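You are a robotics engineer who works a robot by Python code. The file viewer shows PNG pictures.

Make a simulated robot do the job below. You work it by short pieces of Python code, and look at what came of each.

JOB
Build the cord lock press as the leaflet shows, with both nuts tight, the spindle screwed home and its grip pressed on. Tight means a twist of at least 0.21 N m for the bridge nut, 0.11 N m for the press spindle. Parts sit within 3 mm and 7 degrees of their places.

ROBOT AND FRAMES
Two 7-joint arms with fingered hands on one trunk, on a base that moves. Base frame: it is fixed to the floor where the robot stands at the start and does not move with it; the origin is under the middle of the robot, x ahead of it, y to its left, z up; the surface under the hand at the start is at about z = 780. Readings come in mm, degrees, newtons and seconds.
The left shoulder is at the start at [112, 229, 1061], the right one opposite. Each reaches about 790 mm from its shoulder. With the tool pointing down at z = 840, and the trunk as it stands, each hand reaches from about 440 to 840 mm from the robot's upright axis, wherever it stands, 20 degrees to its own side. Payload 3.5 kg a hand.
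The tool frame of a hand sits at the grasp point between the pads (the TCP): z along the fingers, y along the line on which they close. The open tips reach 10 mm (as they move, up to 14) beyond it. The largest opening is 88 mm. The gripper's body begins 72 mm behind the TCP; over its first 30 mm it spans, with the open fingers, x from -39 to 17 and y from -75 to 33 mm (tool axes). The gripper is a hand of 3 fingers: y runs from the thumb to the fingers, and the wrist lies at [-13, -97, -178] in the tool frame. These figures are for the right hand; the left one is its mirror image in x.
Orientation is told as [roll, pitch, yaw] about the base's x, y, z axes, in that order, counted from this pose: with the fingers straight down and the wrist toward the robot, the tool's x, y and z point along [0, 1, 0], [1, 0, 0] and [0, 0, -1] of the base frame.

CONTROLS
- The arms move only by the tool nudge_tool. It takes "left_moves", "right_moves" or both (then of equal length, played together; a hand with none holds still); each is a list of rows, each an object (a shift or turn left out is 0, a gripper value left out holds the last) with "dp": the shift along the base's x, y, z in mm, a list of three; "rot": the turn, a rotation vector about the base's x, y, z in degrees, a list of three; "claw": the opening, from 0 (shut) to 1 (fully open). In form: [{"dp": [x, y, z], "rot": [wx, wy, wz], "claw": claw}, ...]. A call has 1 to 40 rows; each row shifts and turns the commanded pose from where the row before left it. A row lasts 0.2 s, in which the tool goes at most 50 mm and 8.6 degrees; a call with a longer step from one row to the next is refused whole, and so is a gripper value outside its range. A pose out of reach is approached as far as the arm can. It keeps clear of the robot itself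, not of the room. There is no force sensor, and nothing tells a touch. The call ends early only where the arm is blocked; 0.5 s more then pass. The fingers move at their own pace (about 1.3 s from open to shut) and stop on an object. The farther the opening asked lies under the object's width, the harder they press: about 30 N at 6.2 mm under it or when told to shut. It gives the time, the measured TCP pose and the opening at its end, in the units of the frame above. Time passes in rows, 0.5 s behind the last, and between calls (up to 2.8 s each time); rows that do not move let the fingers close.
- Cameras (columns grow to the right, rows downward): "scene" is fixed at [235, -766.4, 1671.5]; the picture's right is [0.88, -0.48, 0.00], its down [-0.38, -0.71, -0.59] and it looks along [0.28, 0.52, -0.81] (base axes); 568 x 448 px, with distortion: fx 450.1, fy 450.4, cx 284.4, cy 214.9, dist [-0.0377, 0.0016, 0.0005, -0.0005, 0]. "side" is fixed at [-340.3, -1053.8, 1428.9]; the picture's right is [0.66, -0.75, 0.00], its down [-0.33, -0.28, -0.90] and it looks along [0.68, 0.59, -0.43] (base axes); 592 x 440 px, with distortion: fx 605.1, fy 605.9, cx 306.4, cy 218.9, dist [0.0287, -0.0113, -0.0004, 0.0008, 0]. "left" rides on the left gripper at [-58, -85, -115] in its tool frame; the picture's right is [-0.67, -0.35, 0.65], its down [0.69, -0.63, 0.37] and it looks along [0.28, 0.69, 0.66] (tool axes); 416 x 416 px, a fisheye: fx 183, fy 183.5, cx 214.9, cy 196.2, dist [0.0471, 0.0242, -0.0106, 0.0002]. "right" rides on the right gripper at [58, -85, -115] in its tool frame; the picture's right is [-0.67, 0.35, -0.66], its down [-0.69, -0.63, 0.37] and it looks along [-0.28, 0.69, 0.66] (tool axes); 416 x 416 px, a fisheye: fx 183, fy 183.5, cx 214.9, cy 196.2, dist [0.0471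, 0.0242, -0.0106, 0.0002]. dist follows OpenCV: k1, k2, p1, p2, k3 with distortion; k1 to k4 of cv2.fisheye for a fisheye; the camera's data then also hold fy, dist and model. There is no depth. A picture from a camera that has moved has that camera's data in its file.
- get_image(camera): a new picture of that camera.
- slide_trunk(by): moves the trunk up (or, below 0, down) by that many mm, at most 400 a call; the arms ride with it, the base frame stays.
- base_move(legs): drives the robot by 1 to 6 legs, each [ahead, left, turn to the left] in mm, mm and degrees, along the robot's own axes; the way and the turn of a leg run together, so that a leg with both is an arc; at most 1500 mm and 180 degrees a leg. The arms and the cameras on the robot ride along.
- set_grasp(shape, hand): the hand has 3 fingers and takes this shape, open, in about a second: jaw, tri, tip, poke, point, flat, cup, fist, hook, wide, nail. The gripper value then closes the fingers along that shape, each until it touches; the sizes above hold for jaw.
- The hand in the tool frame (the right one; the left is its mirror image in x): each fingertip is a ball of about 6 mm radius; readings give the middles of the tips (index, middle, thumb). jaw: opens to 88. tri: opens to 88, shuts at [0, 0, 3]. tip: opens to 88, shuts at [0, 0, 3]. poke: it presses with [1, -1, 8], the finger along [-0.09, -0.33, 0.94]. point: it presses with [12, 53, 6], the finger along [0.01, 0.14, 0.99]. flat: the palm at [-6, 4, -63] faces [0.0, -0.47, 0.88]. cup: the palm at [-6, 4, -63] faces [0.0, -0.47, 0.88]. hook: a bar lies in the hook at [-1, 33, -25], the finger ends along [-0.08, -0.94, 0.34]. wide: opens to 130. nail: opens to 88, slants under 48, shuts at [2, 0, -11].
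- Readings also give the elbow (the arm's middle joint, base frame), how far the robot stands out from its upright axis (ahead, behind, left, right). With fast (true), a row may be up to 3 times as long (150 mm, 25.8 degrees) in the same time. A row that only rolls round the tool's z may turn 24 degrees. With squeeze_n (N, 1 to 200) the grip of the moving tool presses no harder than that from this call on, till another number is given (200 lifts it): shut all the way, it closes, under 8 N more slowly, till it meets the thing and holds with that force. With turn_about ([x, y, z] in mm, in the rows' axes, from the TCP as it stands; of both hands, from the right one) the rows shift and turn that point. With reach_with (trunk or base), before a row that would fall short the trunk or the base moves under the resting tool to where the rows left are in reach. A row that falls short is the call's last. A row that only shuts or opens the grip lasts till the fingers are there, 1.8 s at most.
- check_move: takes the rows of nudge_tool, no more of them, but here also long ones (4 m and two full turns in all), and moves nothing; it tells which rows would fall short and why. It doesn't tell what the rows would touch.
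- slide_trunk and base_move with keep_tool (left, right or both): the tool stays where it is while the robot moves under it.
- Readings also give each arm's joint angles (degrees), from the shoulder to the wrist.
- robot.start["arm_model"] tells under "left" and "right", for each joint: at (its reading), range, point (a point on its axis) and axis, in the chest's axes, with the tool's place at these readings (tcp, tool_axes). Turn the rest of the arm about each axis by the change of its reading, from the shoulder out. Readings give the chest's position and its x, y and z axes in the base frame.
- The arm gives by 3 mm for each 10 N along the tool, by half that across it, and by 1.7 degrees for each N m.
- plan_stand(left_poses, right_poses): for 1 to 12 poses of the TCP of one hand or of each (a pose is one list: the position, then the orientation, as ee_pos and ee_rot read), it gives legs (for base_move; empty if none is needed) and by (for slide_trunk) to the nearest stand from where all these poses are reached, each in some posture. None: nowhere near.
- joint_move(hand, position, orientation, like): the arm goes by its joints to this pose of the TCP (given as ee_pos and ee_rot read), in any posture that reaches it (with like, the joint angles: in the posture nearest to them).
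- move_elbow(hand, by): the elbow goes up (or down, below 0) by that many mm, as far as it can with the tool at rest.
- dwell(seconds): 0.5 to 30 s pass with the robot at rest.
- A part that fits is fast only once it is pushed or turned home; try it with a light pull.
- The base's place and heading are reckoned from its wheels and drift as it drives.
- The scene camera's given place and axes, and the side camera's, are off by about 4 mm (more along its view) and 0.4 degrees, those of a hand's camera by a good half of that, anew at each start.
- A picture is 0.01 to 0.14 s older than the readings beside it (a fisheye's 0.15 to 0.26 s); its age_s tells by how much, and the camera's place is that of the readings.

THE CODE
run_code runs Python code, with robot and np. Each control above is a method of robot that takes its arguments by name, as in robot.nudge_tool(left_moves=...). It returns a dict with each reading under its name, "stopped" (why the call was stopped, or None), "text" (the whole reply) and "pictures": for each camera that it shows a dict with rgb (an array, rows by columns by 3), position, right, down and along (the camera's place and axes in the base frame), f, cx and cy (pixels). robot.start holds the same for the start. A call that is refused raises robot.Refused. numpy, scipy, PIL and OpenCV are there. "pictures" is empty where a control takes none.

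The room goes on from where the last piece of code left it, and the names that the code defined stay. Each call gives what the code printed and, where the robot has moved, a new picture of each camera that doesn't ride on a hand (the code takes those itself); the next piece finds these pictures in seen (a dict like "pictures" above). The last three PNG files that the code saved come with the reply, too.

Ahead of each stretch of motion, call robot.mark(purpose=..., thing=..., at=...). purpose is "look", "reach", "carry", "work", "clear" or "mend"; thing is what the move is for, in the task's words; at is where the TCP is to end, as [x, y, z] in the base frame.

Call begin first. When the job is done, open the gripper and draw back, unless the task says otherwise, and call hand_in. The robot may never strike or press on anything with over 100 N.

Request:
begin()

```text
The code runs in /workdir/runs/start0.
t: 0.0
left_ee_pos: [462.9, -65.0, 1184.5]
left_ee_rot: [0.0, 0.0, 0.0]
left_grip_width: 87.3
left_shape: jaw
left_fingertips: [[-4.8, 49.6, 1.4], [9.0, 50.0, 2.7], [-0.4, -50.1, 1.2]]
left_joint angles: [155.1, 37.0, -82.6, 81.3, 140.4, -113.9, 115.2]
left_elbow: [305.4, 223.1, 1295.4]
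right_ee_pos: [336.1, -476.7, 1129.3]
right_ee_rot: [0.1, 0.0, 0.0]
right_grip_width: 87.7
right_shape: jaw
right_fingertips: [[5.3, 48.9, 1.5], [-8.9, 50.1, 2.8], [0.1, -49.8, 1.1]]
right_joint angles: [86.9, 147.0, -48.2, 109.1, 156.1, -89.3, 25.2]
right_elbow: [-22.3, -460.5, 1183.0]
trunk travel left (down, up): [-125.0, 330.0]
robot x, y, heading: [-2.1, 2.6, -0.4]
stands out: [527.0, 238.0, 295.0, 549.0]
chest position: [57.4, -2.4, 1038.0]
chest axes: [[0.9588, 0.0005, -0.2841], [0.0, 1.0, 0.0017], [0.2841, -0.0016, 0.9588]]
at 0 s; pictures: scene, side
```

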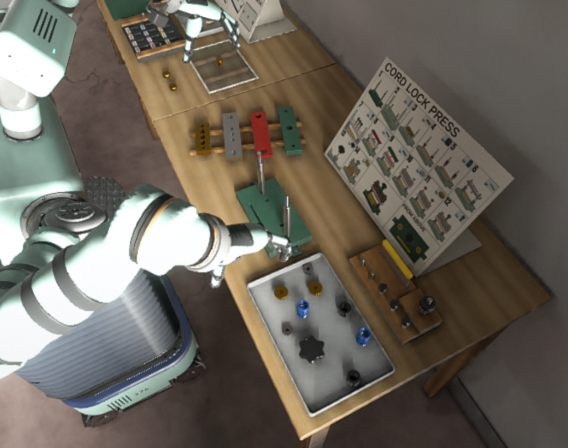

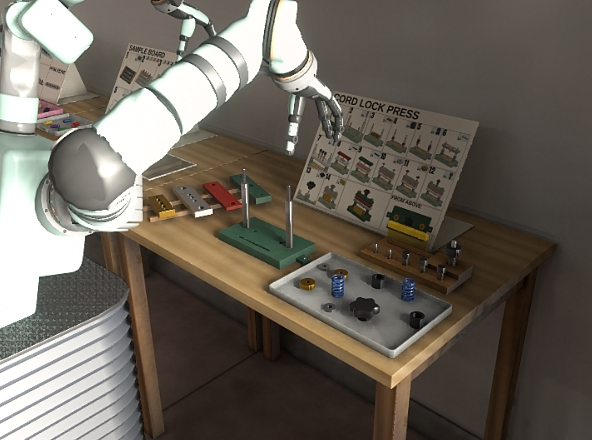

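```python
import numpy as np, cv2, json
from PIL import Image
print(robot.start.keys())
print({k:v for k,v in robot.start.items() if k not in ('pictures',)})
P={}
for c in ['scene','side','left','right']:
    r=robot.get_image(camera=c)
    print(r.keys())
    p=r['pictures'][c]; P[c]=p
    print({k:v for k,v in p.items() if k!='rgb'})
def up(im,box,s,name):
    x0,y0,x1,y1=box
    o=cv2.resize(im[y0:y1,x0:x1],None,fx=s,fy=s,interpolation=cv2.INTER_CUBIC)
    Image.fromarray(o).save(name)
up(P['scene']['rgb'],(310,45,530,290),5,'a.png')
up(P['side']['rgb'],(285,80,490,260),6,'b.png')
Image.fromarray(cv2.resize(np.hstack([P['left']['rgb'],P['right']['rgb']]),None,fx=2,fy=2,interpolation=cv2.INTER_CUBIC)).save('c.png')
```

```text
dict_keys(['stopped', 'text', 't', 'left_ee_pos', 'left_ee_rot', 'left_grip_width', 'left_shape', 'left_fingertips', 'left_joint angles', 'left_elbow', 'right_ee_pos', 'right_ee_rot', 'right_grip_width', 'right_shape', 'right_fingertips', 'right_joint angles', 'right_elbow', 'trunk travel left (down, up)', 'robot x, y, heading', 'stands out', 'chest position', 'chest axes', 'pictures', 'arm_model'])
{'stopped': None, 'text': 't: 0.0\nleft_ee_pos: [462.9, -65.0, 1184.5]\nleft_ee_rot: [0.0, 0.0, 0.0]\nleft_grip_width: 87.3\nleft_shape: jaw\nleft_fingertips: [[-4.8, 49.6, 1.4], [9.0, 50.0, 2.7], [-0.4, -50.1, 1.2]]\nleft_joint angles: [155.1, 37.0, -82.6, 81.3, 140.4, -113.9, 115.2]\nleft_elbow: [305.4, 223.1, 1295.4]\nright_ee_pos: [336.1, -476.7, 1129.3]\nright_ee_rot: [0.1, 0.0, 0.0]\nright_grip_width: 87.7\nright_shape: jaw\nright_fingertips: [[5.3, 48.9, 1.5], [-8.9, 50.1, 2.8], [0.1, -49.8, 1.1]]\nright_joint angles: [86.9, 147.0, -48.2, 109.1, 156.1, -89.3, 25.2]\nright_elbow: [-22.3, -460.5, 1183.0]\ntrunk travel left (down, up): [-125.0, 330.0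]\nrobot x, y, heading: [-2.1, 2.6, -0.4]\nstands out: [527.0, 238.0, 295.0, 549.0]\nchest position: [57.4, -2.4, 1038.0]\nchest axes: [[0.9588, 0.0005, -0.2841], [0.0, 1.0, 0.0017], [0.2841, -0.0016, 0.9588]]', 't': 0.0, 'left_ee_pos': [462.9, -65.0, 1184.5], 'left_ee_rot': [0.0, 0.0, 0.0], 'left_grip_width': 87.3, 'left_shape': 'jaw', 'left_fingertips': [[-4.8, 49.6, 1.4], [9.0, 50.0, 2.7], [-0.4, -50.1, 1.2]], 'left_joint angles': [155.1, 37.0, -82.6, 81.3, 140.4, -113.9, 115.2], 'left_elbow': [305.4, 223.1, 1295.4], 'right_ee_pos': [336.1, -476.7, 1129.3], 'right_ee_rot': [0.1, 0.0, 0.0], 'right_grip_width': 87.7, 'right_shape': 'jaw', 'right_fingertips': [[5.3, 48.9, 1.5], [-8.9, 50.1, 2.8], [0.1, -49.8, 1.1]], 'right_joint angles': [86.9, 147.0, -48.2, 109.1, 156.1, -89.3, 25.2], 'right_elbow': [-22.3, -460.5, 1183.0], 'trunk travel left (down, up)': [-125.0, 330.0], 'robot x, y, heading': [-2.1, 2.6, -0.4], 'stands out': [527.0, 238.0, 295.0, 549.0], 'chest position': [57.4, -2.4, 1038.0], 'chest axes': [[0.9588, 0.0005, -0.2841], [0.0, 1.0, 0.0017], [0.2841, -0.0016, 0.9588]], 'arm_model': {'left': {'at': [155.11, 36.97, -82.6, 81.26, 140.36, -113.92, 115.16], 'range': [[-66.0, 170.0], [-23.0, 147.0], [-147.0, 147.0], [2.0, 144.0], [-164.0, 164.0], [-164.0, 164.0], [-172.0, 172.0]], 'point': [[36.9, 174.8, 0.3], [45.2, 231.0, 36.5], [80.8, 237.5, 119.3], [164.4, 224.0, 314.4], [183.1, 141.2, 359.2], [199.3, -48.2, 399.5], [243.6, -48.4, 366.9]], 'axis': [[0.0004, -0.9558, -0.294], [-0.9083, -0.1233, 0.3998], [-0.3936, -0.0724, -0.9164], [0.919, -0.0053, -0.3942], [-0.0832, 0.9748, -0.207], [-0.8674, 0.3679, -0.3352], [-0.8051, 0.002, 0.5932]], 'slides': [False, False, False, False, False, False, False], 'tcp': [343.0, -61.4, 256.8], 'tool_axes': [[0.0007, 1.0, -0.0024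], [0.9582, 0.0001, 0.286], [0.286, -0.0025, -0.9582]]}, 'right': {'at': [86.91, 147.04, -48.19, 109.1, 156.1, -89.3, 25.24], 'range': [[-66.0, 170.0], [-23.0, 147.0], [-147.0, 147.0], [2.0, 144.0], [-164.0, 164.0], [-164.0, 164.0], [-172.0, 172.0]], 'point': [[36.7, -171.3, 0.8], [56.5, -233.1, 19.0], [-1.4, -298.3, 42.4], [-119.0, -458.3, 118.7], [-59.3, -482.1, 189.9], [92.7, -485.4, 311.2], [136.9, -485.4, 278.5]], 'axis': [[-0.0013, -0.9549, 0.2971], [-0.0514, -0.2966, -0.9536], [-0.641, -0.7225, 0.2593], [-0.4722, 0.6374, 0.6089], [0.7816, -0.0166, 0.6236], [0.6217, -0.7832, 0.0019], [0.8051, -0.001, -0.5932]], 'slides': [False, False, False, False, False, False, False], 'tcp': [236.3, -472.9, 168.4], 'tool_axes': [[0.0, 1.0, -0.0017], [0.9582, 0.0005, 0.286], [0.286, -0.0016, -0.9582]]}}}
dict_keys(['stopped', 'text', 'taken', 'pictures'])
{'position': array([ 235. , -766.4, 1671.5]), 'right': array([ 0.8799, -0.4752,  0.    ]), 'down': array([-0.3839, -0.7107, -0.5895]), 'along': array([ 0.2802,  0.5187, -0.8078]), 'f': 450.1, 'cx': 284.4, 'cy': 214.9, 'fy': 450.4, 'dist': array([-0.0377,  0.0016,  0.0005, -0.0005,  0.    ]), 'model': 'radial', 'age_s': 0.028}
dict_keys(['stopped', 'text', 'taken', 'pictures'])
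{'position': array([ -340.3, -1053.8,  1428.9]), 'right': array([ 0.6568, -0.754 ,  0.    ]), 'down': array([-0.3259, -0.2839, -0.9018]), 'along': array([ 0.68  ,  0.5923, -0.4323]), 'f': 605.1, 'cx': 306.4, 'cy': 218.9, 'fy': 605.9, 'dist': array([ 0.0287, -0.0113, -0.0004,  0.0008,  0.    ]), 'model': 'radial', 'age_s': 0.019}
dict_keys(['stopped', 'text', 'taken', 'pictures'])
{'position': array([ 379.2, -123.7, 1298.5]), 'right': array([-0.3492, -0.6688, -0.6563]), 'down': array([-0.6302,  0.6859, -0.3638]), 'along': array([ 0.6935,  0.2867, -0.661 ]), 'f': 183.0, 'cx': 214.9, 'cy': 196.2, 'fy': 183.5, 'dist': array([ 0.0471,  0.0242, -0.0106,  0.0002]), 'model': 'fisheye', 'age_s': 0.184}
dict_keys(['stopped', 'text', 'taken', 'pictures'])
{'position': array([ 251. , -419.3, 1244.6]), 'right': array([ 0.3486, -0.6717,  0.6538]), 'down': array([-0.6304, -0.6841, -0.3668]), 'along': array([ 0.6936, -0.2842, -0.6619]), 'f': 183.0, 'cx': 214.9, 'cy': 196.2, 'fy': 183.5, 'dist': array([ 0.0471,  0.0242, -0.0106,  0.0002]), 'model': 'fisheye', 'age_s': 0.224}
at 0 s; pictures: a.png, b.png, c.png
```

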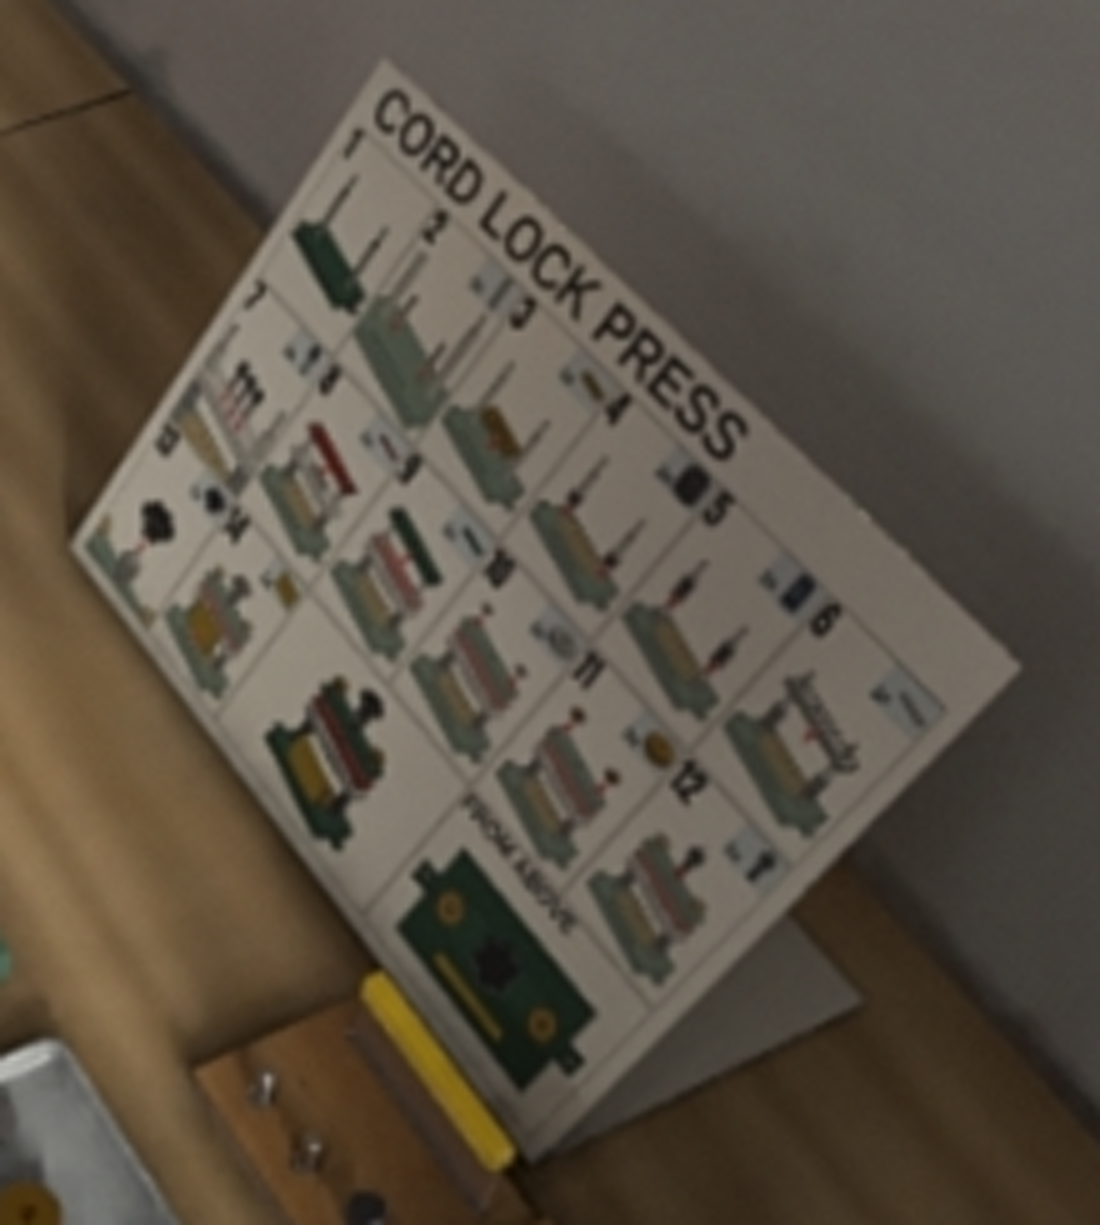

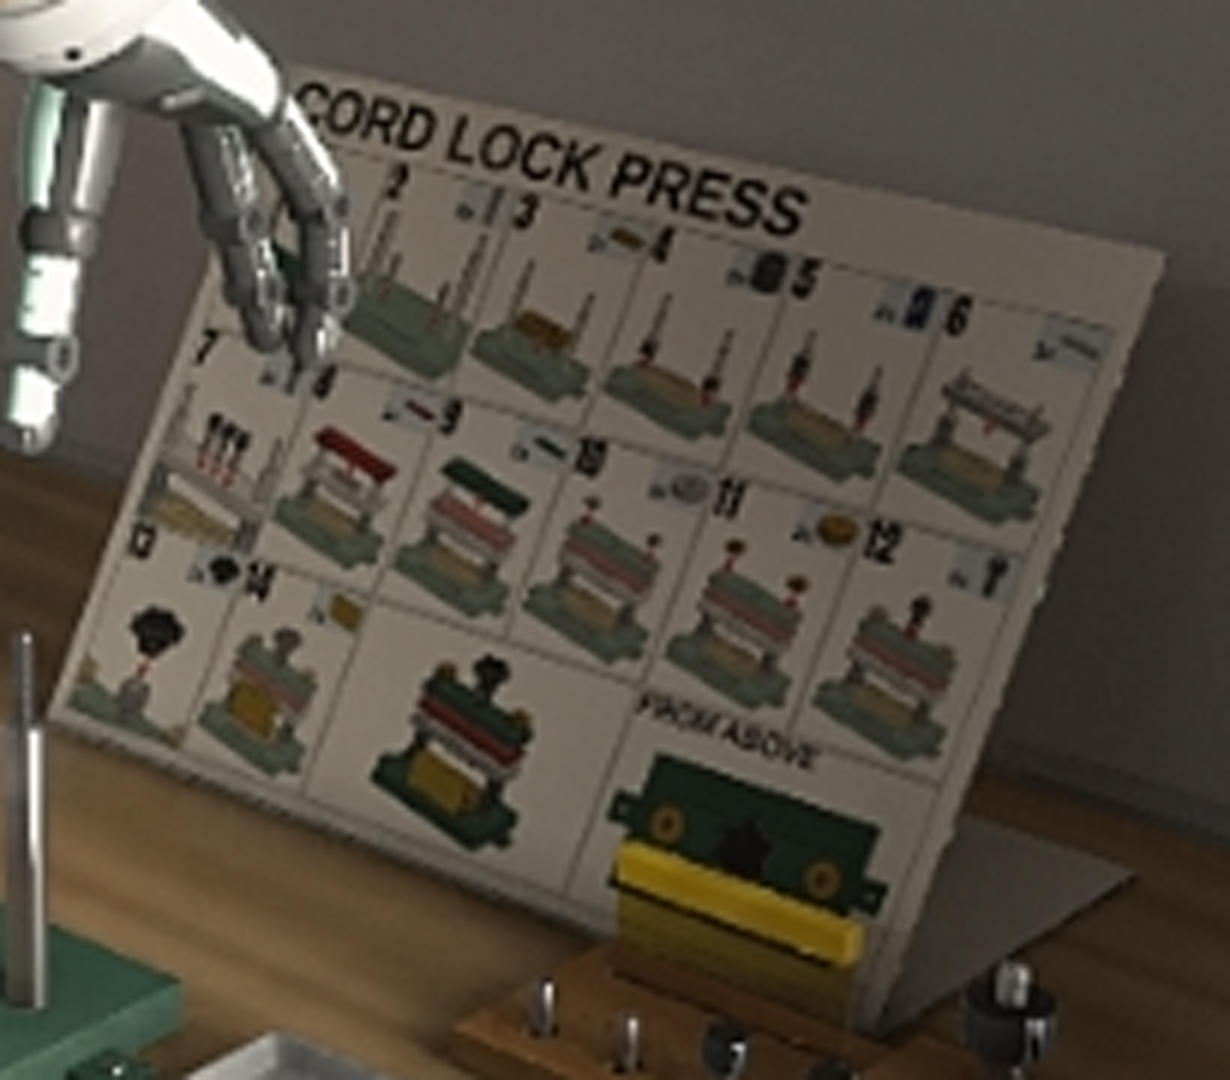

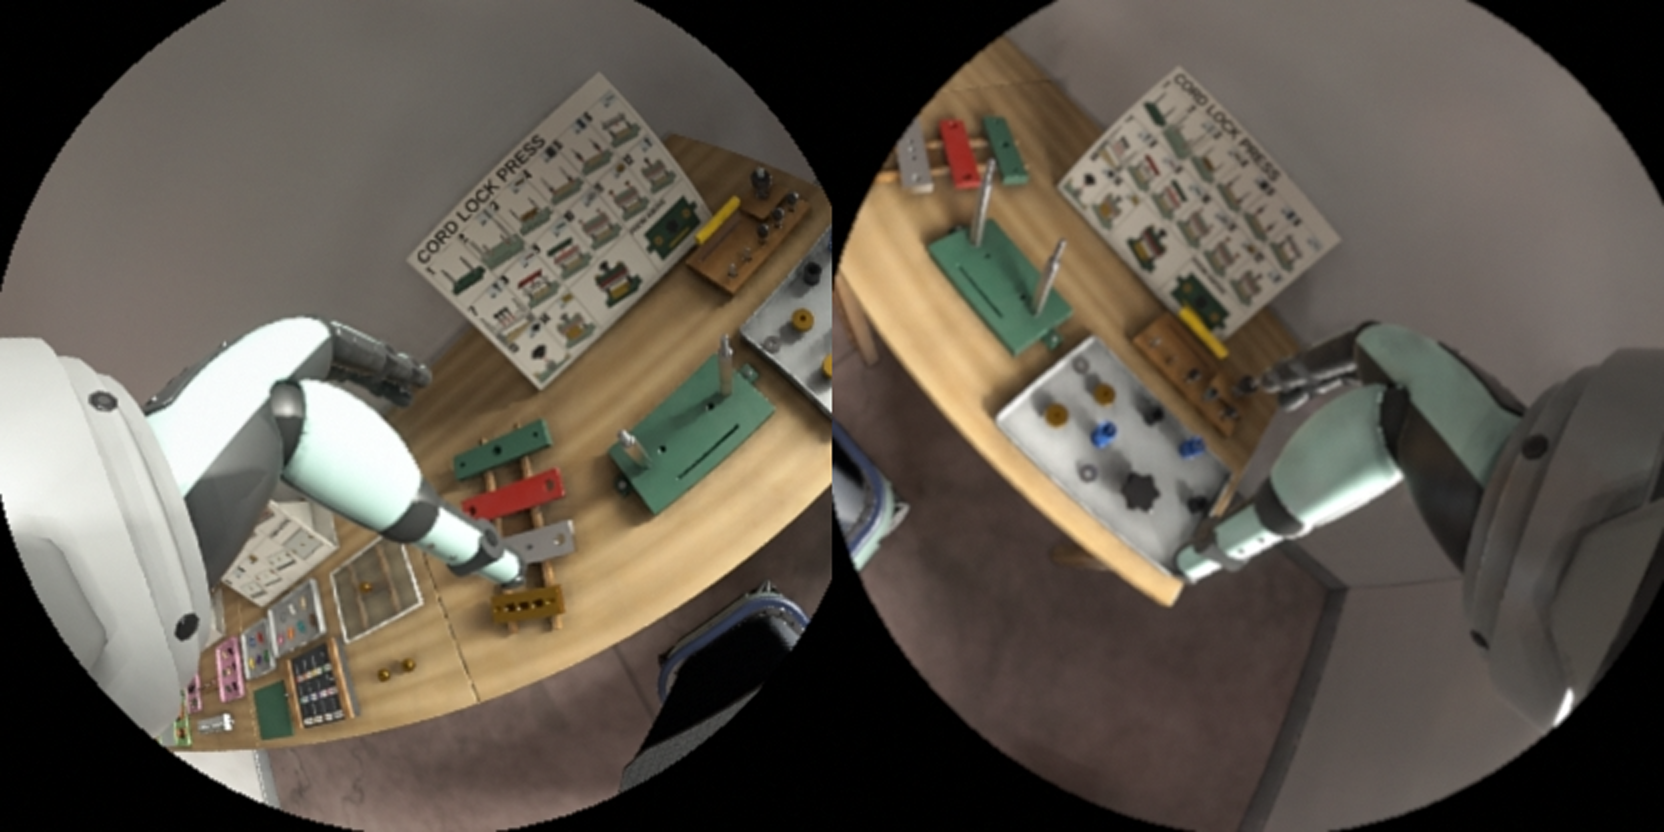

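```python
a=robot.get_image(camera='scene')['pictures']['scene']['rgb'].astype(float)
b=robot.get_image(camera='scene')['pictures']['scene']['rgb'].astype(float)
print(np.abs(a-b).mean())
up(P['scene']['rgb'],(235,230,460,425),6,'a.png')
up(P['side']['rgb'],(255,200,485,370),6,'b.png')
up(P['side']['rgb'],(135,155,330,280),7,'c.png')
```

```text
0.7901222438799463
at 0 s; pictures: a.png, b.png, c.png
```

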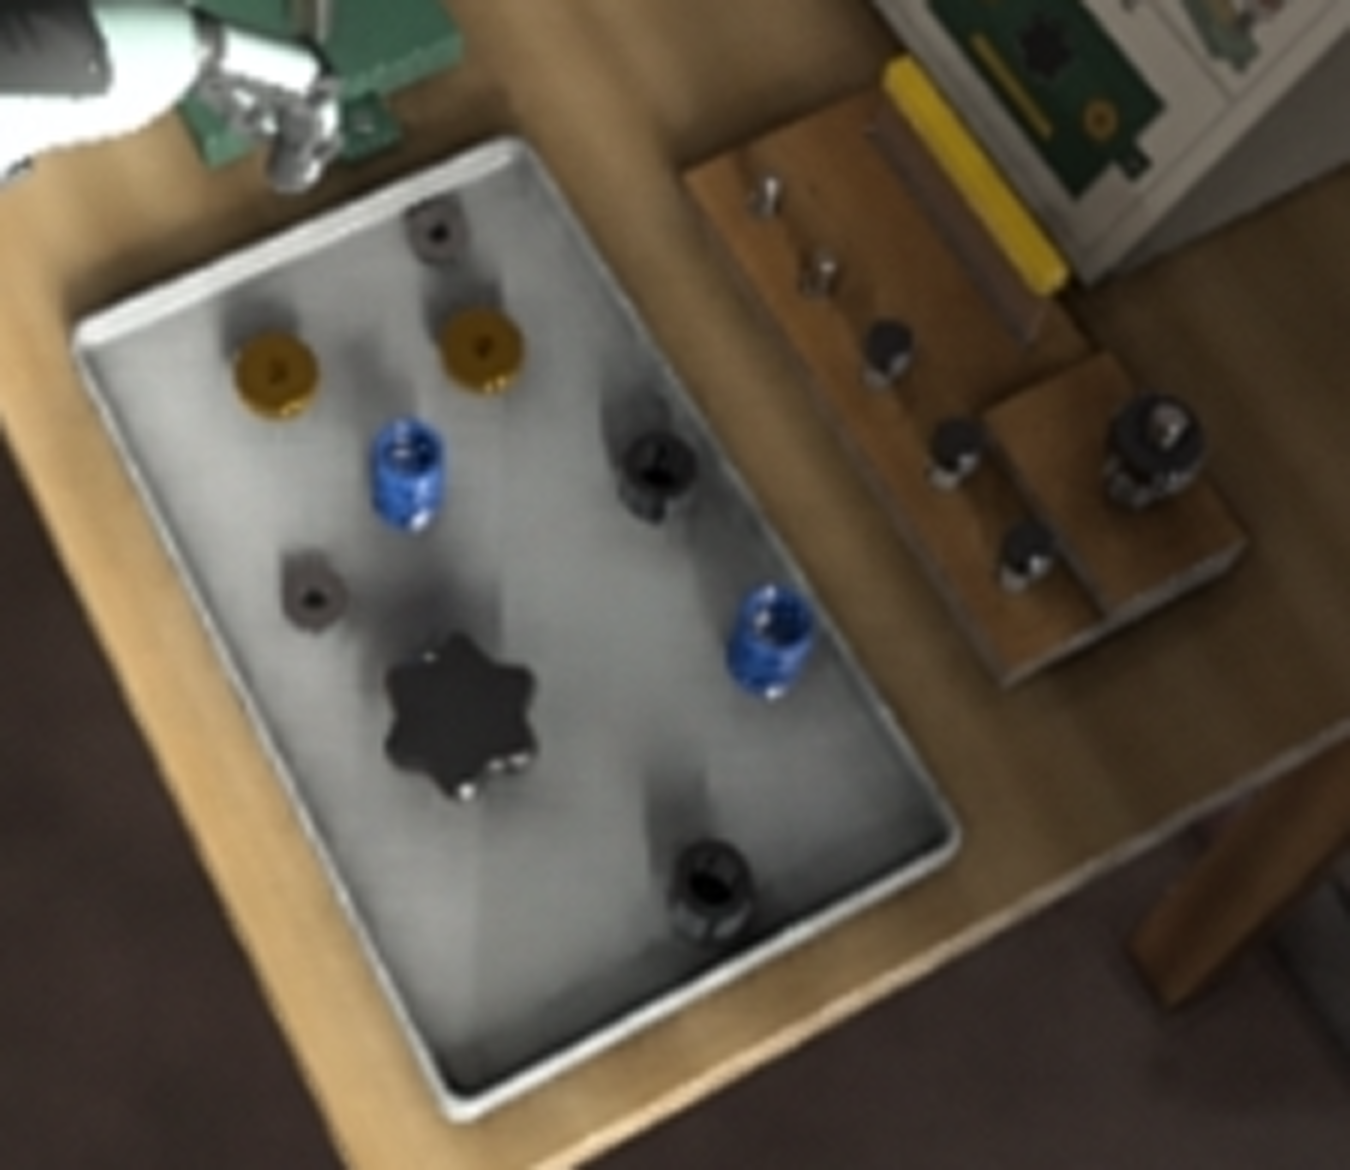

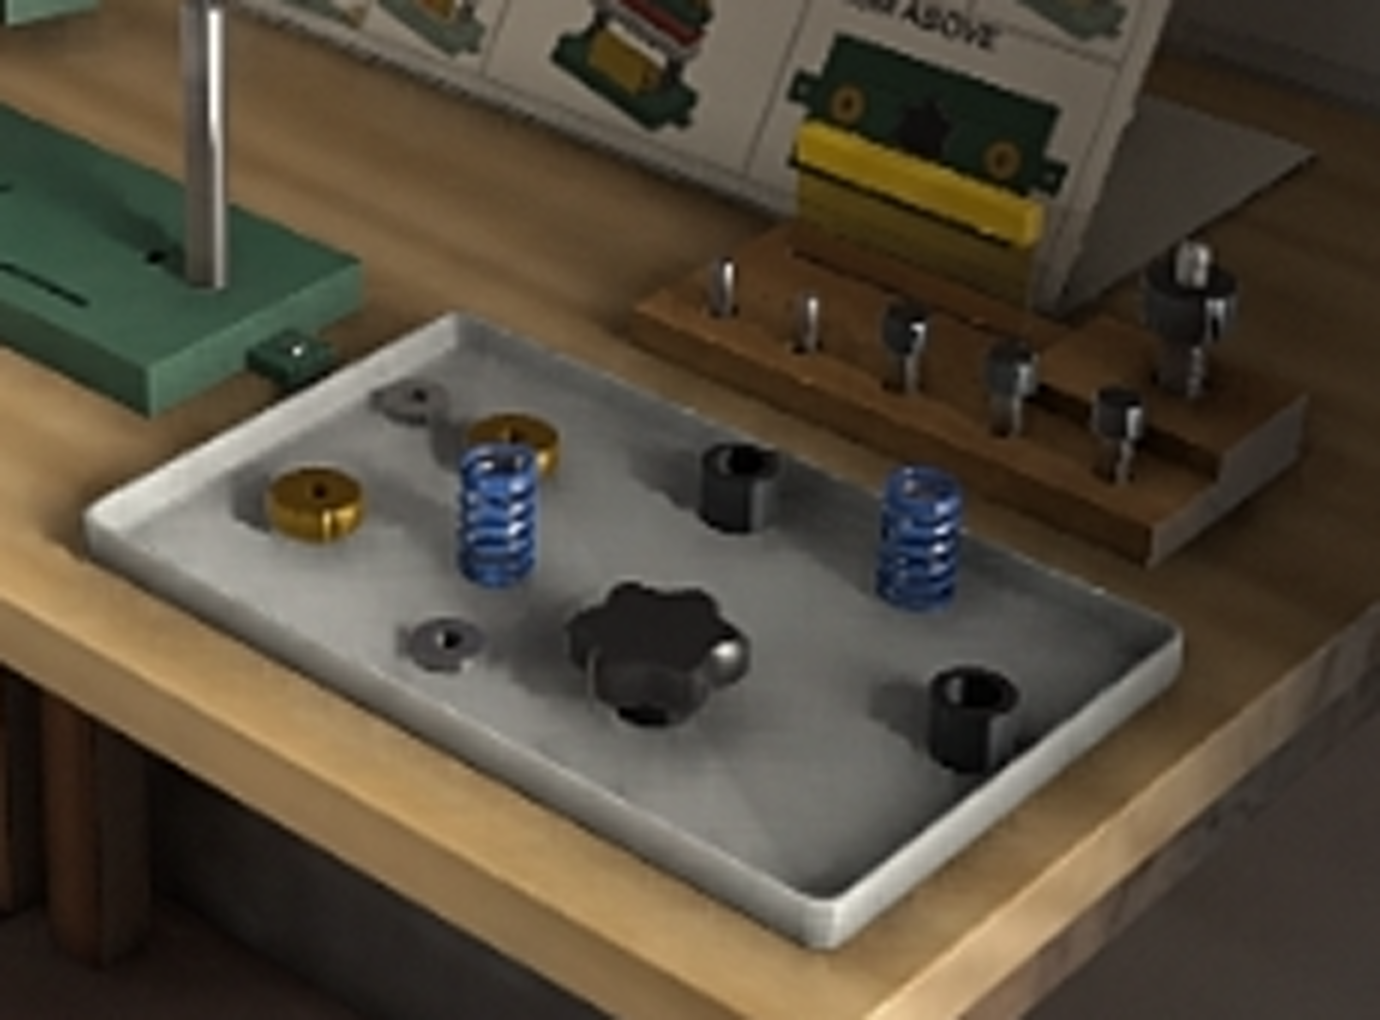

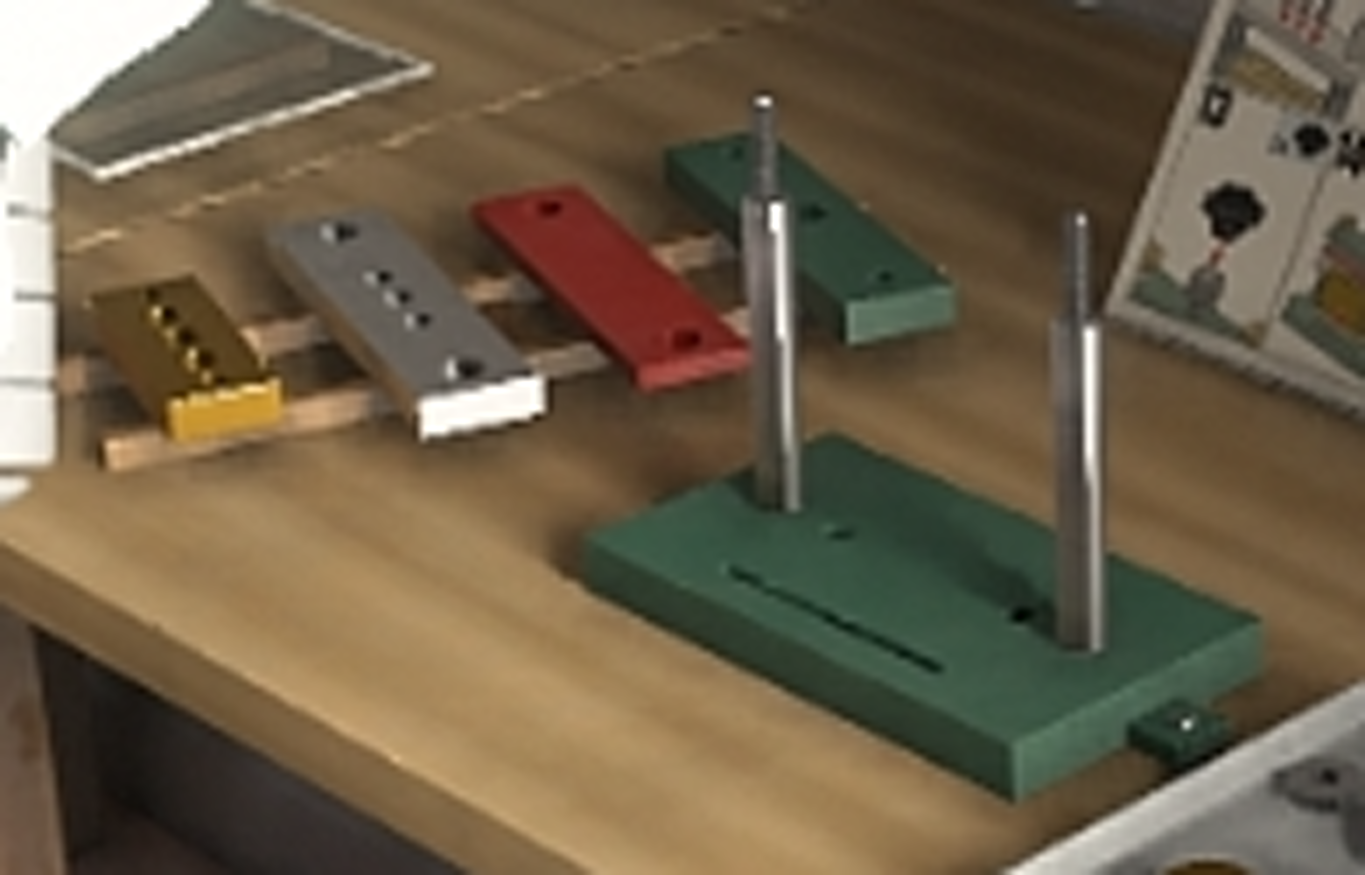

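```python
import time, pickle
from scipy.spatial.transform import Rotation as Rot
from scipy.optimize import least_squares
np.set_printoptions(precision=2,suppress=True,linewidth=160)
def camR(p):
    R=np.array([p['right'],p['down'],p['along']],float)
    U,S,Vt=np.linalg.svd(R); return U@Vt
def proj(p,X):
    X=np.asarray(X,float); sh=X.shape[:-1]
    Xc=(X.reshape(-1,3)-p['position'])@camR(p).T
    d=p['dist']
    if p['model']=='fisheye':
        r=np.hypot(Xc[:,0],Xc[:,1]); th=np.arctan2(r,Xc[:,2])
        td=th*(1+d[0]*th**2+d[1]*th**4+d[2]*th**6+d[3]*th**8)
        x=Xc[:,0]/np.maximum(r,1e-9)*td; y=Xc[:,1]/np.maximum(r,1e-9)*td
    else:
        a=Xc[:,0]/Xc[:,2]; b=Xc[:,1]/Xc[:,2]; r2=a*a+b*b
        k=1+d[0]*r2+d[1]*r2**2+d[4]*r2**3
        x=a*k+2*d[2]*a*b+d[3]*(r2+2*a*a); y=b*k+d[2]*(r2+2*b*b)+2*d[3]*a*b
    return np.stack([p['f']*x+p['cx'],p['fy']*y+p['cy']],-1).reshape(sh+(2,))
def ray(p,uv):
    x=(uv[0]-p['cx'])/p['f']; y=(uv[1]-p['cy'])/p['fy']; d=p['dist']
    if p['model']=='fisheye':
        td=np.hypot(x,y); th=td
        for i in range(30):
            th=td/(1+d[0]*th**2+d[1]*th**4+d[2]*th**6+d[3]*th**8)
        v=np.array([x/td*np.sin(th),y/td*np.sin(th),np.cos(th)])
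    else:
        a,b=x,y
        for i in range(20):
            r2=a*a+b*b;k=1+d[0]*r2+d[1]*r2**2+d[4]*r2**3
            a,b=(x-2*d[2]*a*b-d[3]*(r2+2*a*a))/k,(y-d[2]*(r2+2*b*b)-2*d[3]*a*b)/k
        v=np.array([a,b,1.]); v/=np.linalg.norm(v)
    return camR(p).T@v
def onz(p,uv,z):
    v=ray(p,uv); return p['position']+v*(z-p['position'][2])/v[2]
def tri(obs):
    A=np.zeros((3,3));b=np.zeros(3)
    for p,uv in obs:
        v=ray(p,uv);M=np.eye(3)-np.outer(v,v);A+=M;b+=M@p['position']
    X=np.linalg.solve(A,b)
    return X,[proj(p,X)-np.array(uv) for p,uv in obs]
def sample(p,X,interp=cv2.INTER_CUBIC):
    uv=proj(p,X).astype(np.float32)
    return cv2.remap(np.ascontiguousarray(p['rgb']),uv[...,0],uv[...,1],interp)
def plane(p,O,U,V,w,h,s):
    i,j=np.meshgrid(np.arange(int(w*s))/s,np.arange(int(h*s))/s)
    return sample(p,np.array(O)+i[...,None]*np.array(U)+j[...,None]*np.array(V))
def topv(p,z,x0,x1,y0,y1,s,grid=20):
    # up = +x, left = +y
    o=plane(p,[x1,y1,z],[0,-1,0],[-1,0,0],y1-y0,x1-x0,s).copy()
    if grid:
        for x in np.arange(np.ceil(x0/grid)*grid,x1,grid):
            r=int(round((x1-x)*s)); cv2.line(o,(0,r),(10,r),(255,255,0),1); cv2.putText(o,'%d'%x,(12,r+4),0,0.4,(255,255,0),1)
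        for y in np.arange(np.ceil(y0/grid)*grid,y1,grid):
            c=int(round((y1-y)*s)); cv2.line(o,(c,0),(c,10),(255,255,0),1); cv2.putText(o,'%d'%y,(c-16,22),0,0.4,(255,255,0),1)
            for x in np.arange(np.ceil(x0/grid)*grid,x1,grid):
                cv2.circle(o,(c,int(round((x1-x)*s))),1,(255,255,0),-1)
    return o
def snap(c,n=4):
    ps=[robot.get_image(camera=c)['pictures'][c] for i in range(n)]
    p=dict(ps[-1]); p['rgb']=np.round(np.mean([q['rgb'] for q in ps],0)).astype(np.uint8); return p
def save(o,n): Image.fromarray(np.clip(o,0,255).astype(np.uint8)).save(n)
def gam(o,g=0.7): return (255*(o/255.)**g).astype(np.uint8)
P={c:snap(c,8) for c in ['scene','side','left','right']}
P0=P
def cpx(box,s,u,v): return np.array([box[0]+(u+.5)/s-.5,box[1]+(v+.5)/s-.5])
# leaflet corners
sc=[cpx((310,45),5,*q) for q in [(385,58),(1021,665),(530,1163),(70,545)]]
sd=[None,cpx((285,80),6,1165,256),cpx((285,80),6,870,1035),cpx((285,80),6,48,720)]
L=[]
for a,b in zip(sc,sd):
    if b is not None:
        X,e=tri([(P['scene'],a),(P['side'],b)]);print(X,e);L.append(X)
TR,BR,BL=L; TL=TR+BL-BR
print(proj(P['scene'],TL),sc[0])
U=(BR-BL);w=np.linalg.norm(U);U/=w;V=BR-TR;h=np.linalg.norm(V);V/=h
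print(w,h)
save(gam(plane(P['scene'],TL,U,V,w,h,4.5)),'a.png')
save(gam(plane(P['side'],TL,U,V,w,h,4.5)),'b.png')
save(gam(topv(P['scene'],790,340,800,-640,140,2,40)),'c.png')
```

```text
[ 864.54 -495.22 1049.3 ] [array([1.41, 0.62]), array([-1.27, -0.05])]
[ 716.39 -489.32  788.9 ] [array([0.72, 0.41]), array([-0.82, -0.12])]
[732.28 -70.21 788.1 ] [array([0.3, 0.2]), array([-0.34, -0.13])]
[387.19  55.72] [386.6  56.2]
419.4087381283291 299.65231735756703
at 0 s; pictures: a.png, b.png, c.png
```

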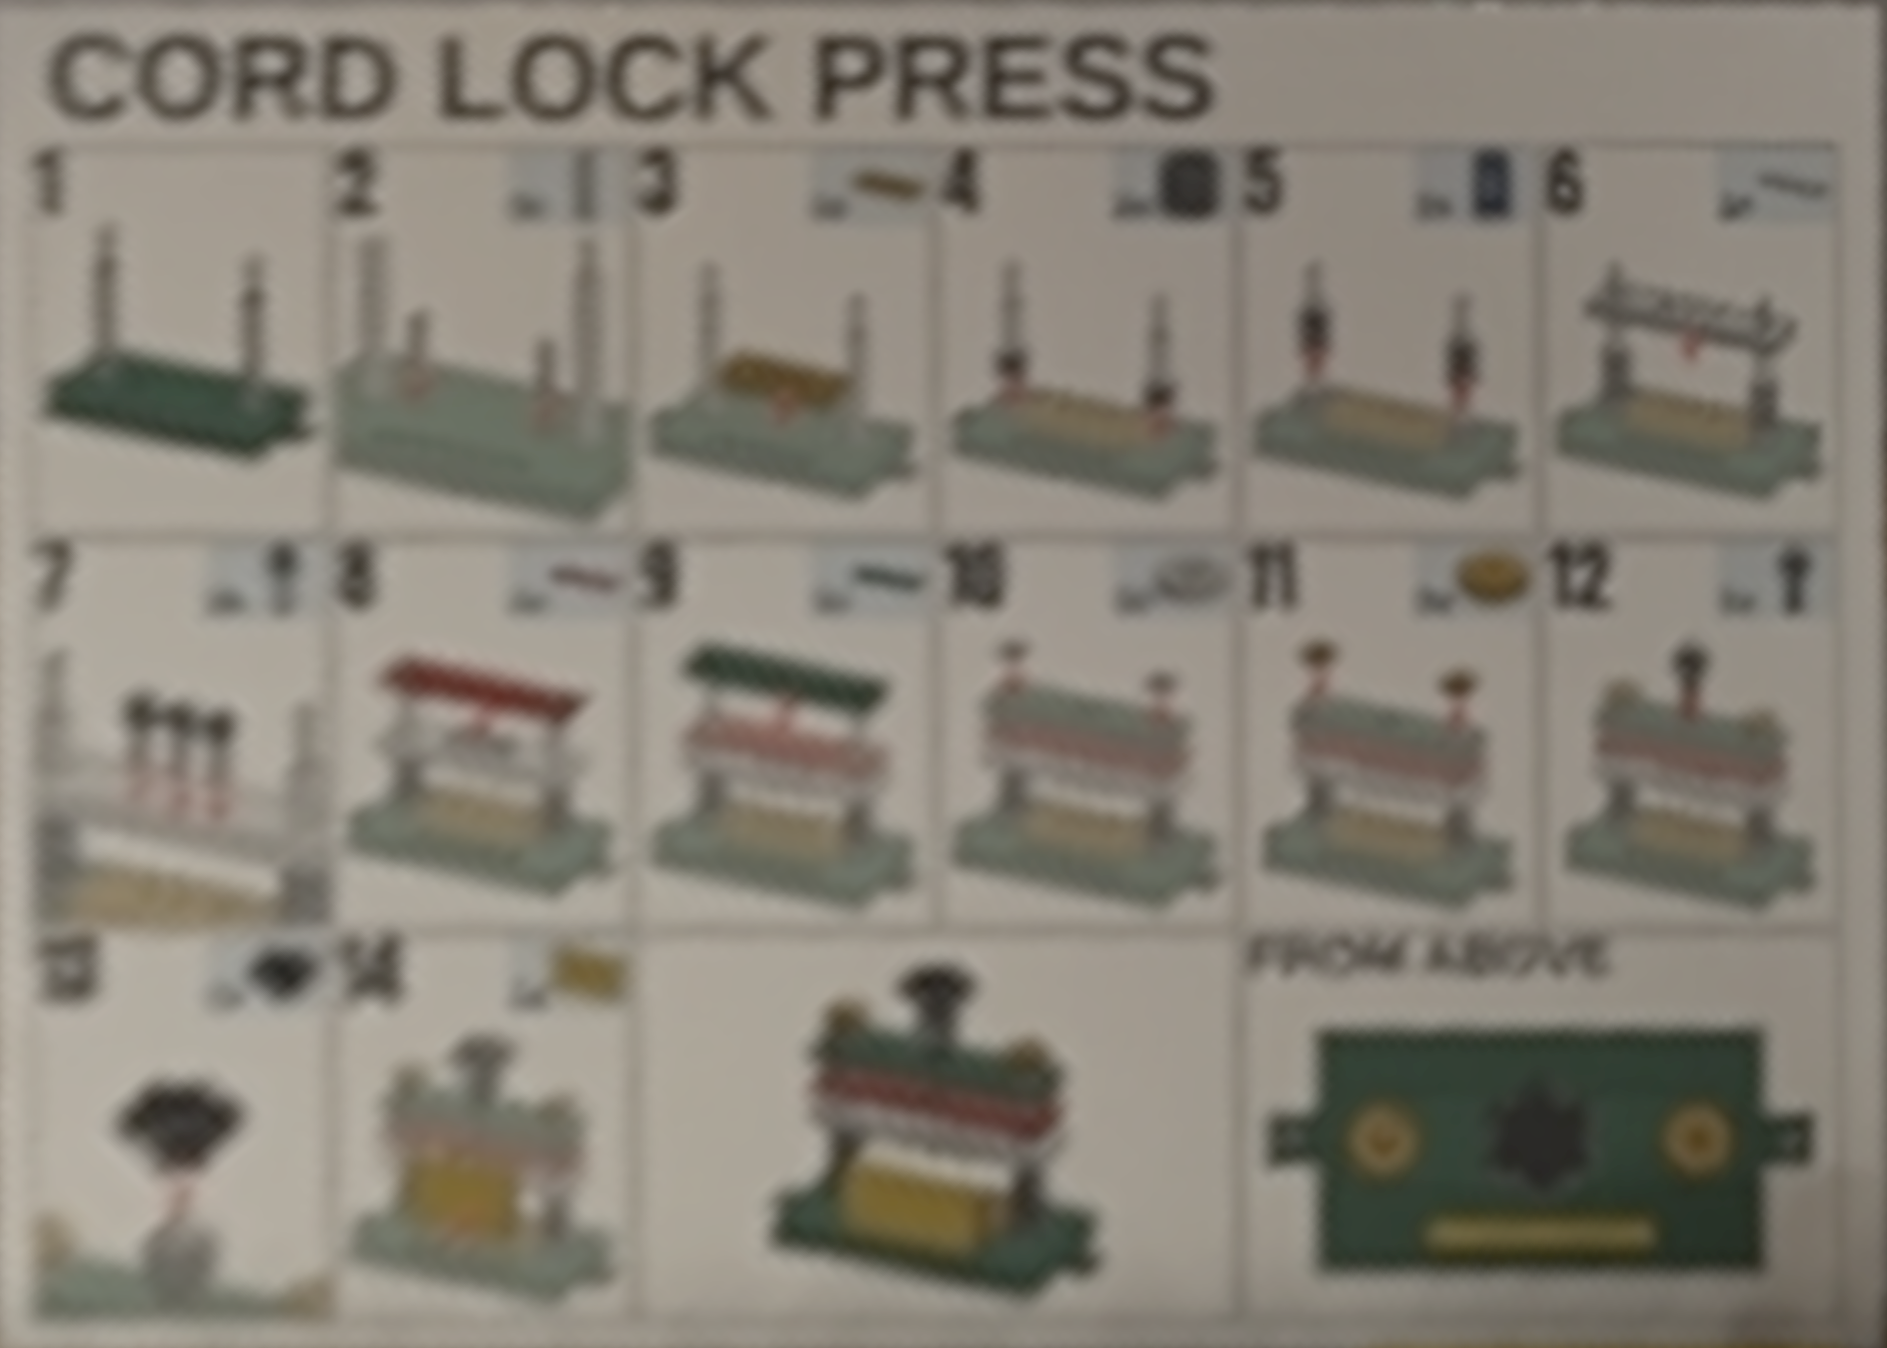

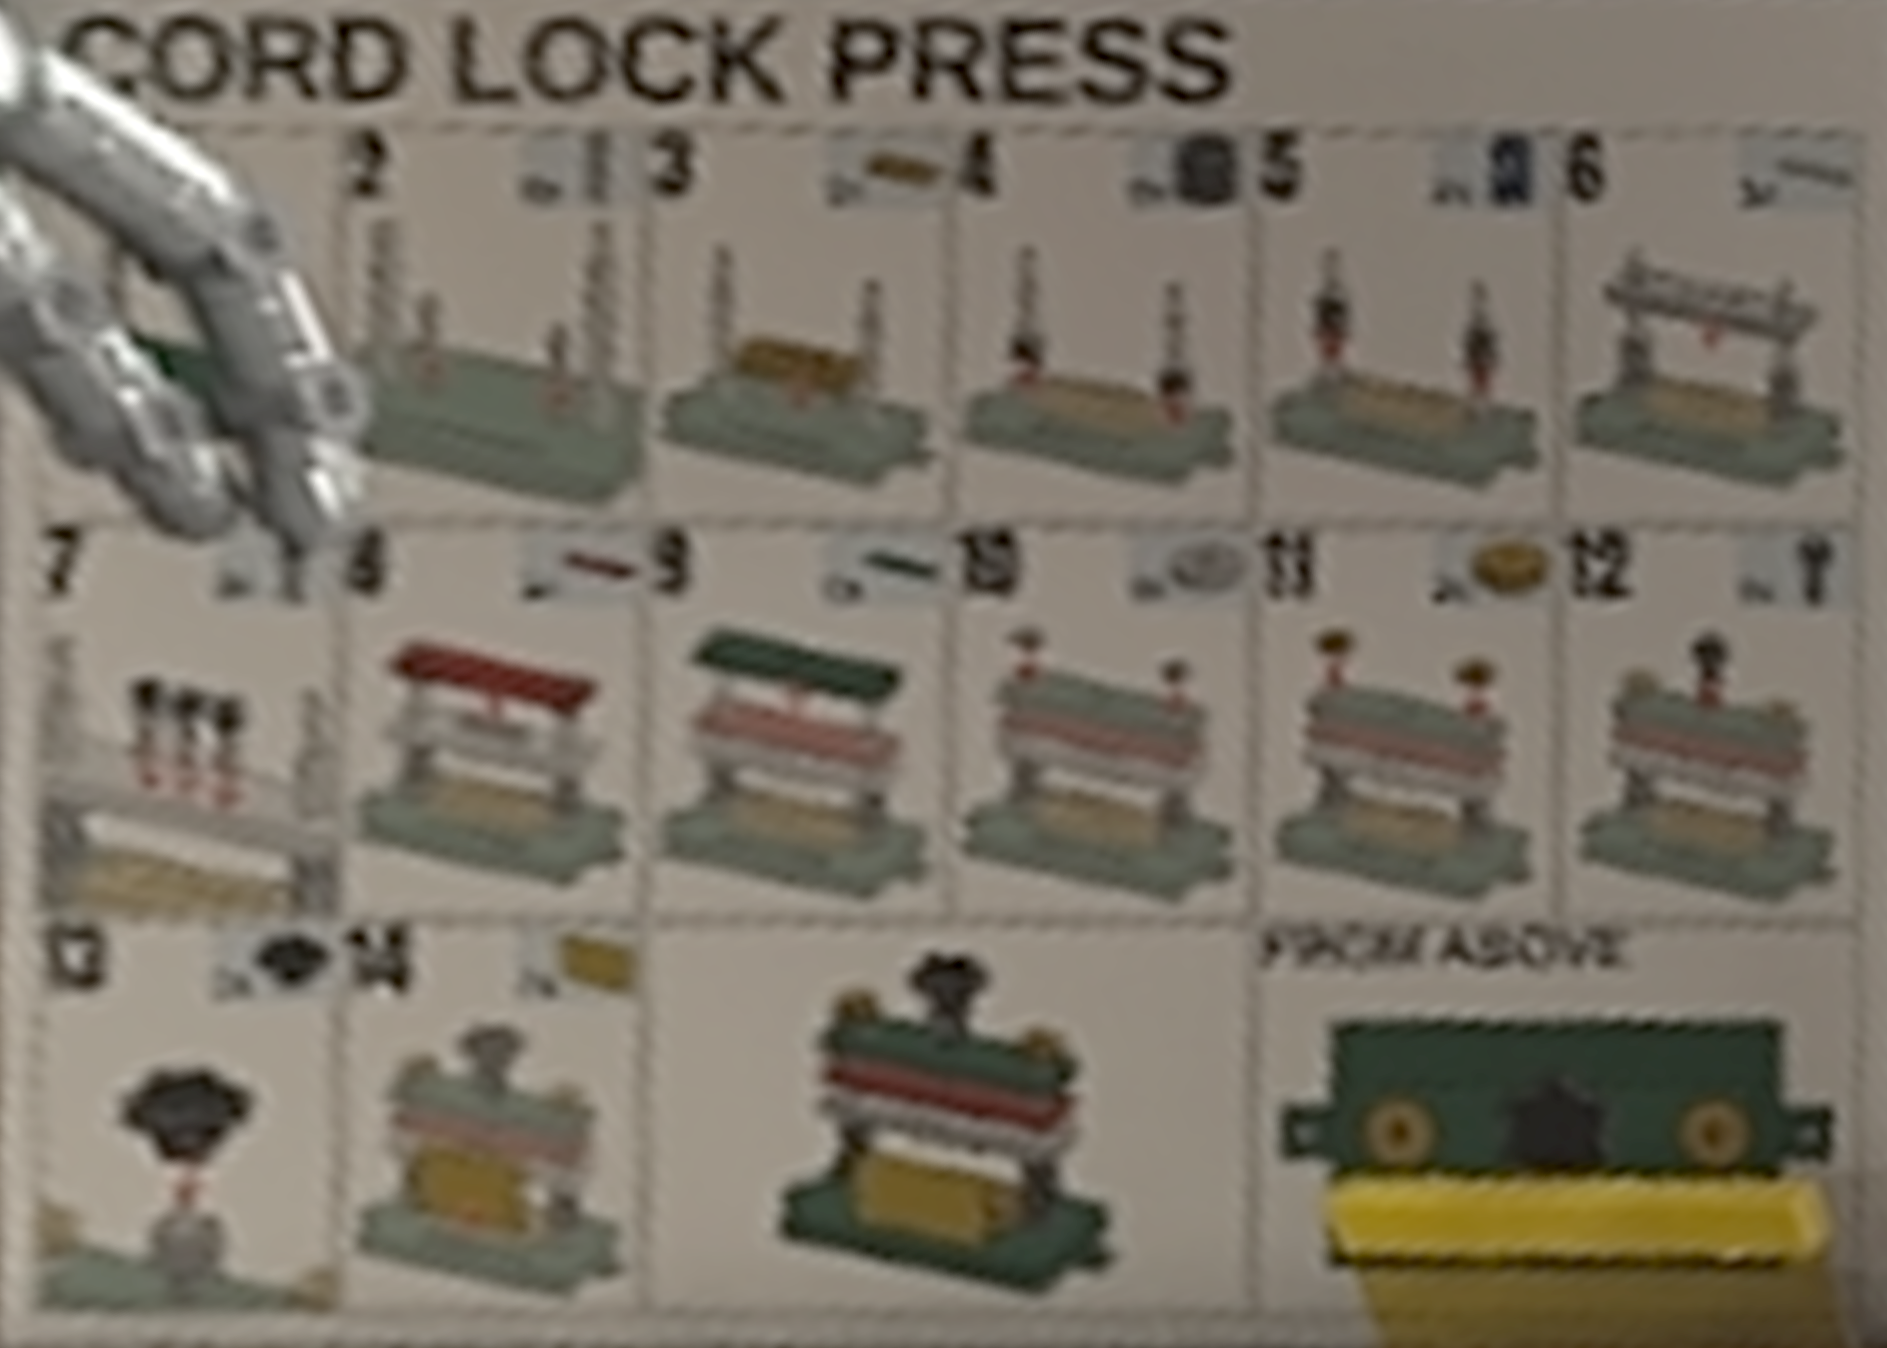

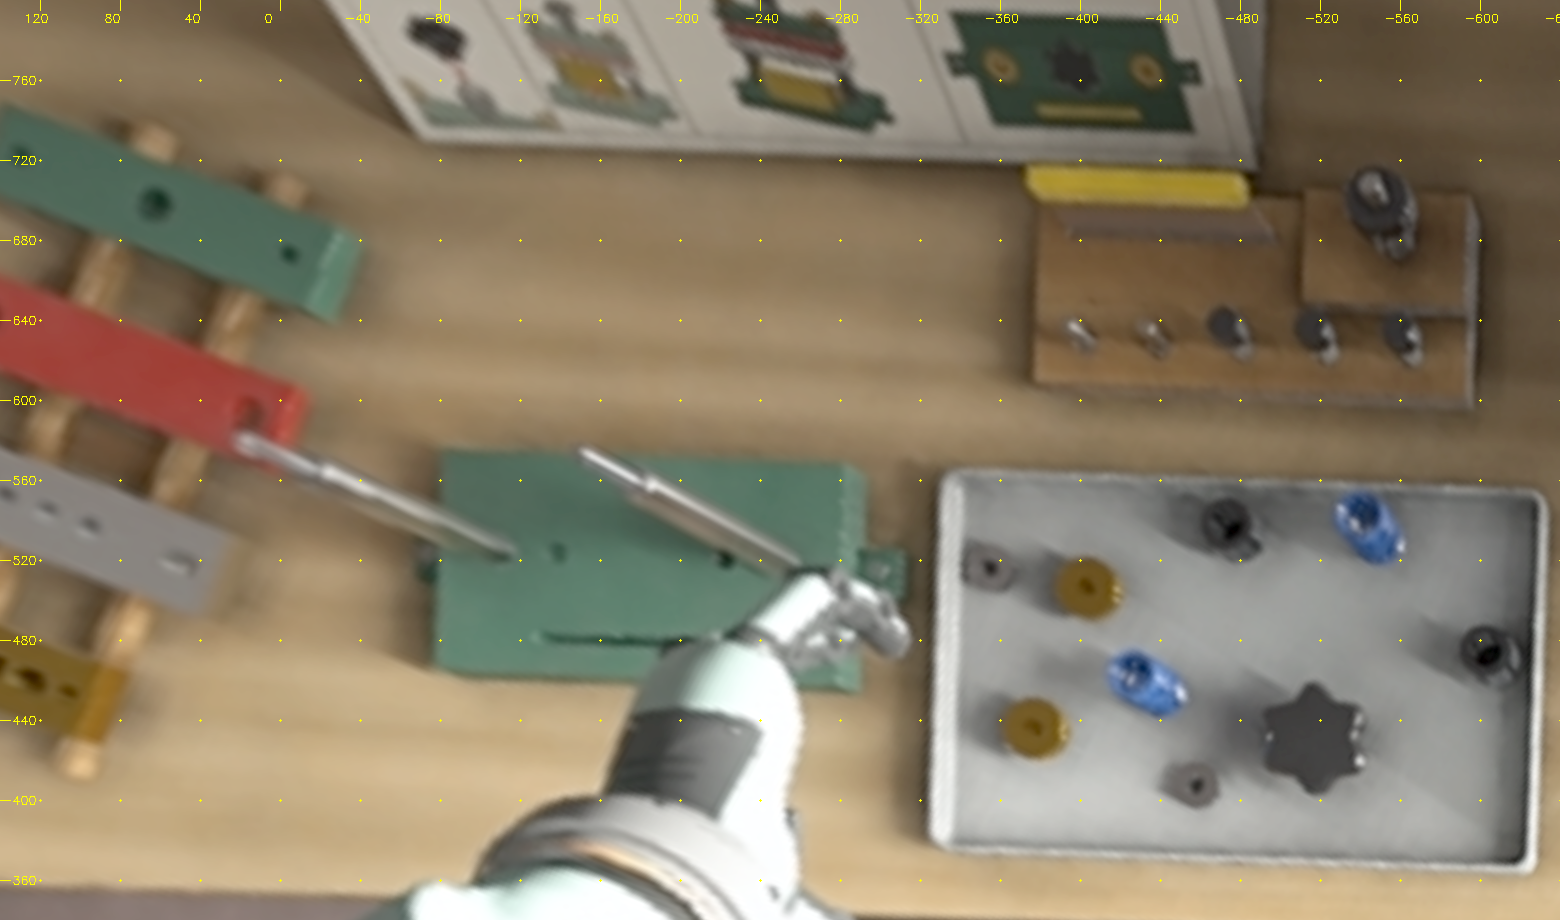

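```python
save(gam(topv(P['left'],802,380,780,-340,260,2.6,40),.8),'a.png')
save(gam(topv(P['right'],802,340,760,-640,0,2.6,40),.8),'b.png')
save(gam(topv(P['scene'],802,380,780,-340,260,2.6,40),.8),'c.png')
```

```text
at 0 s; pictures: a.png, b.png, c.png
```

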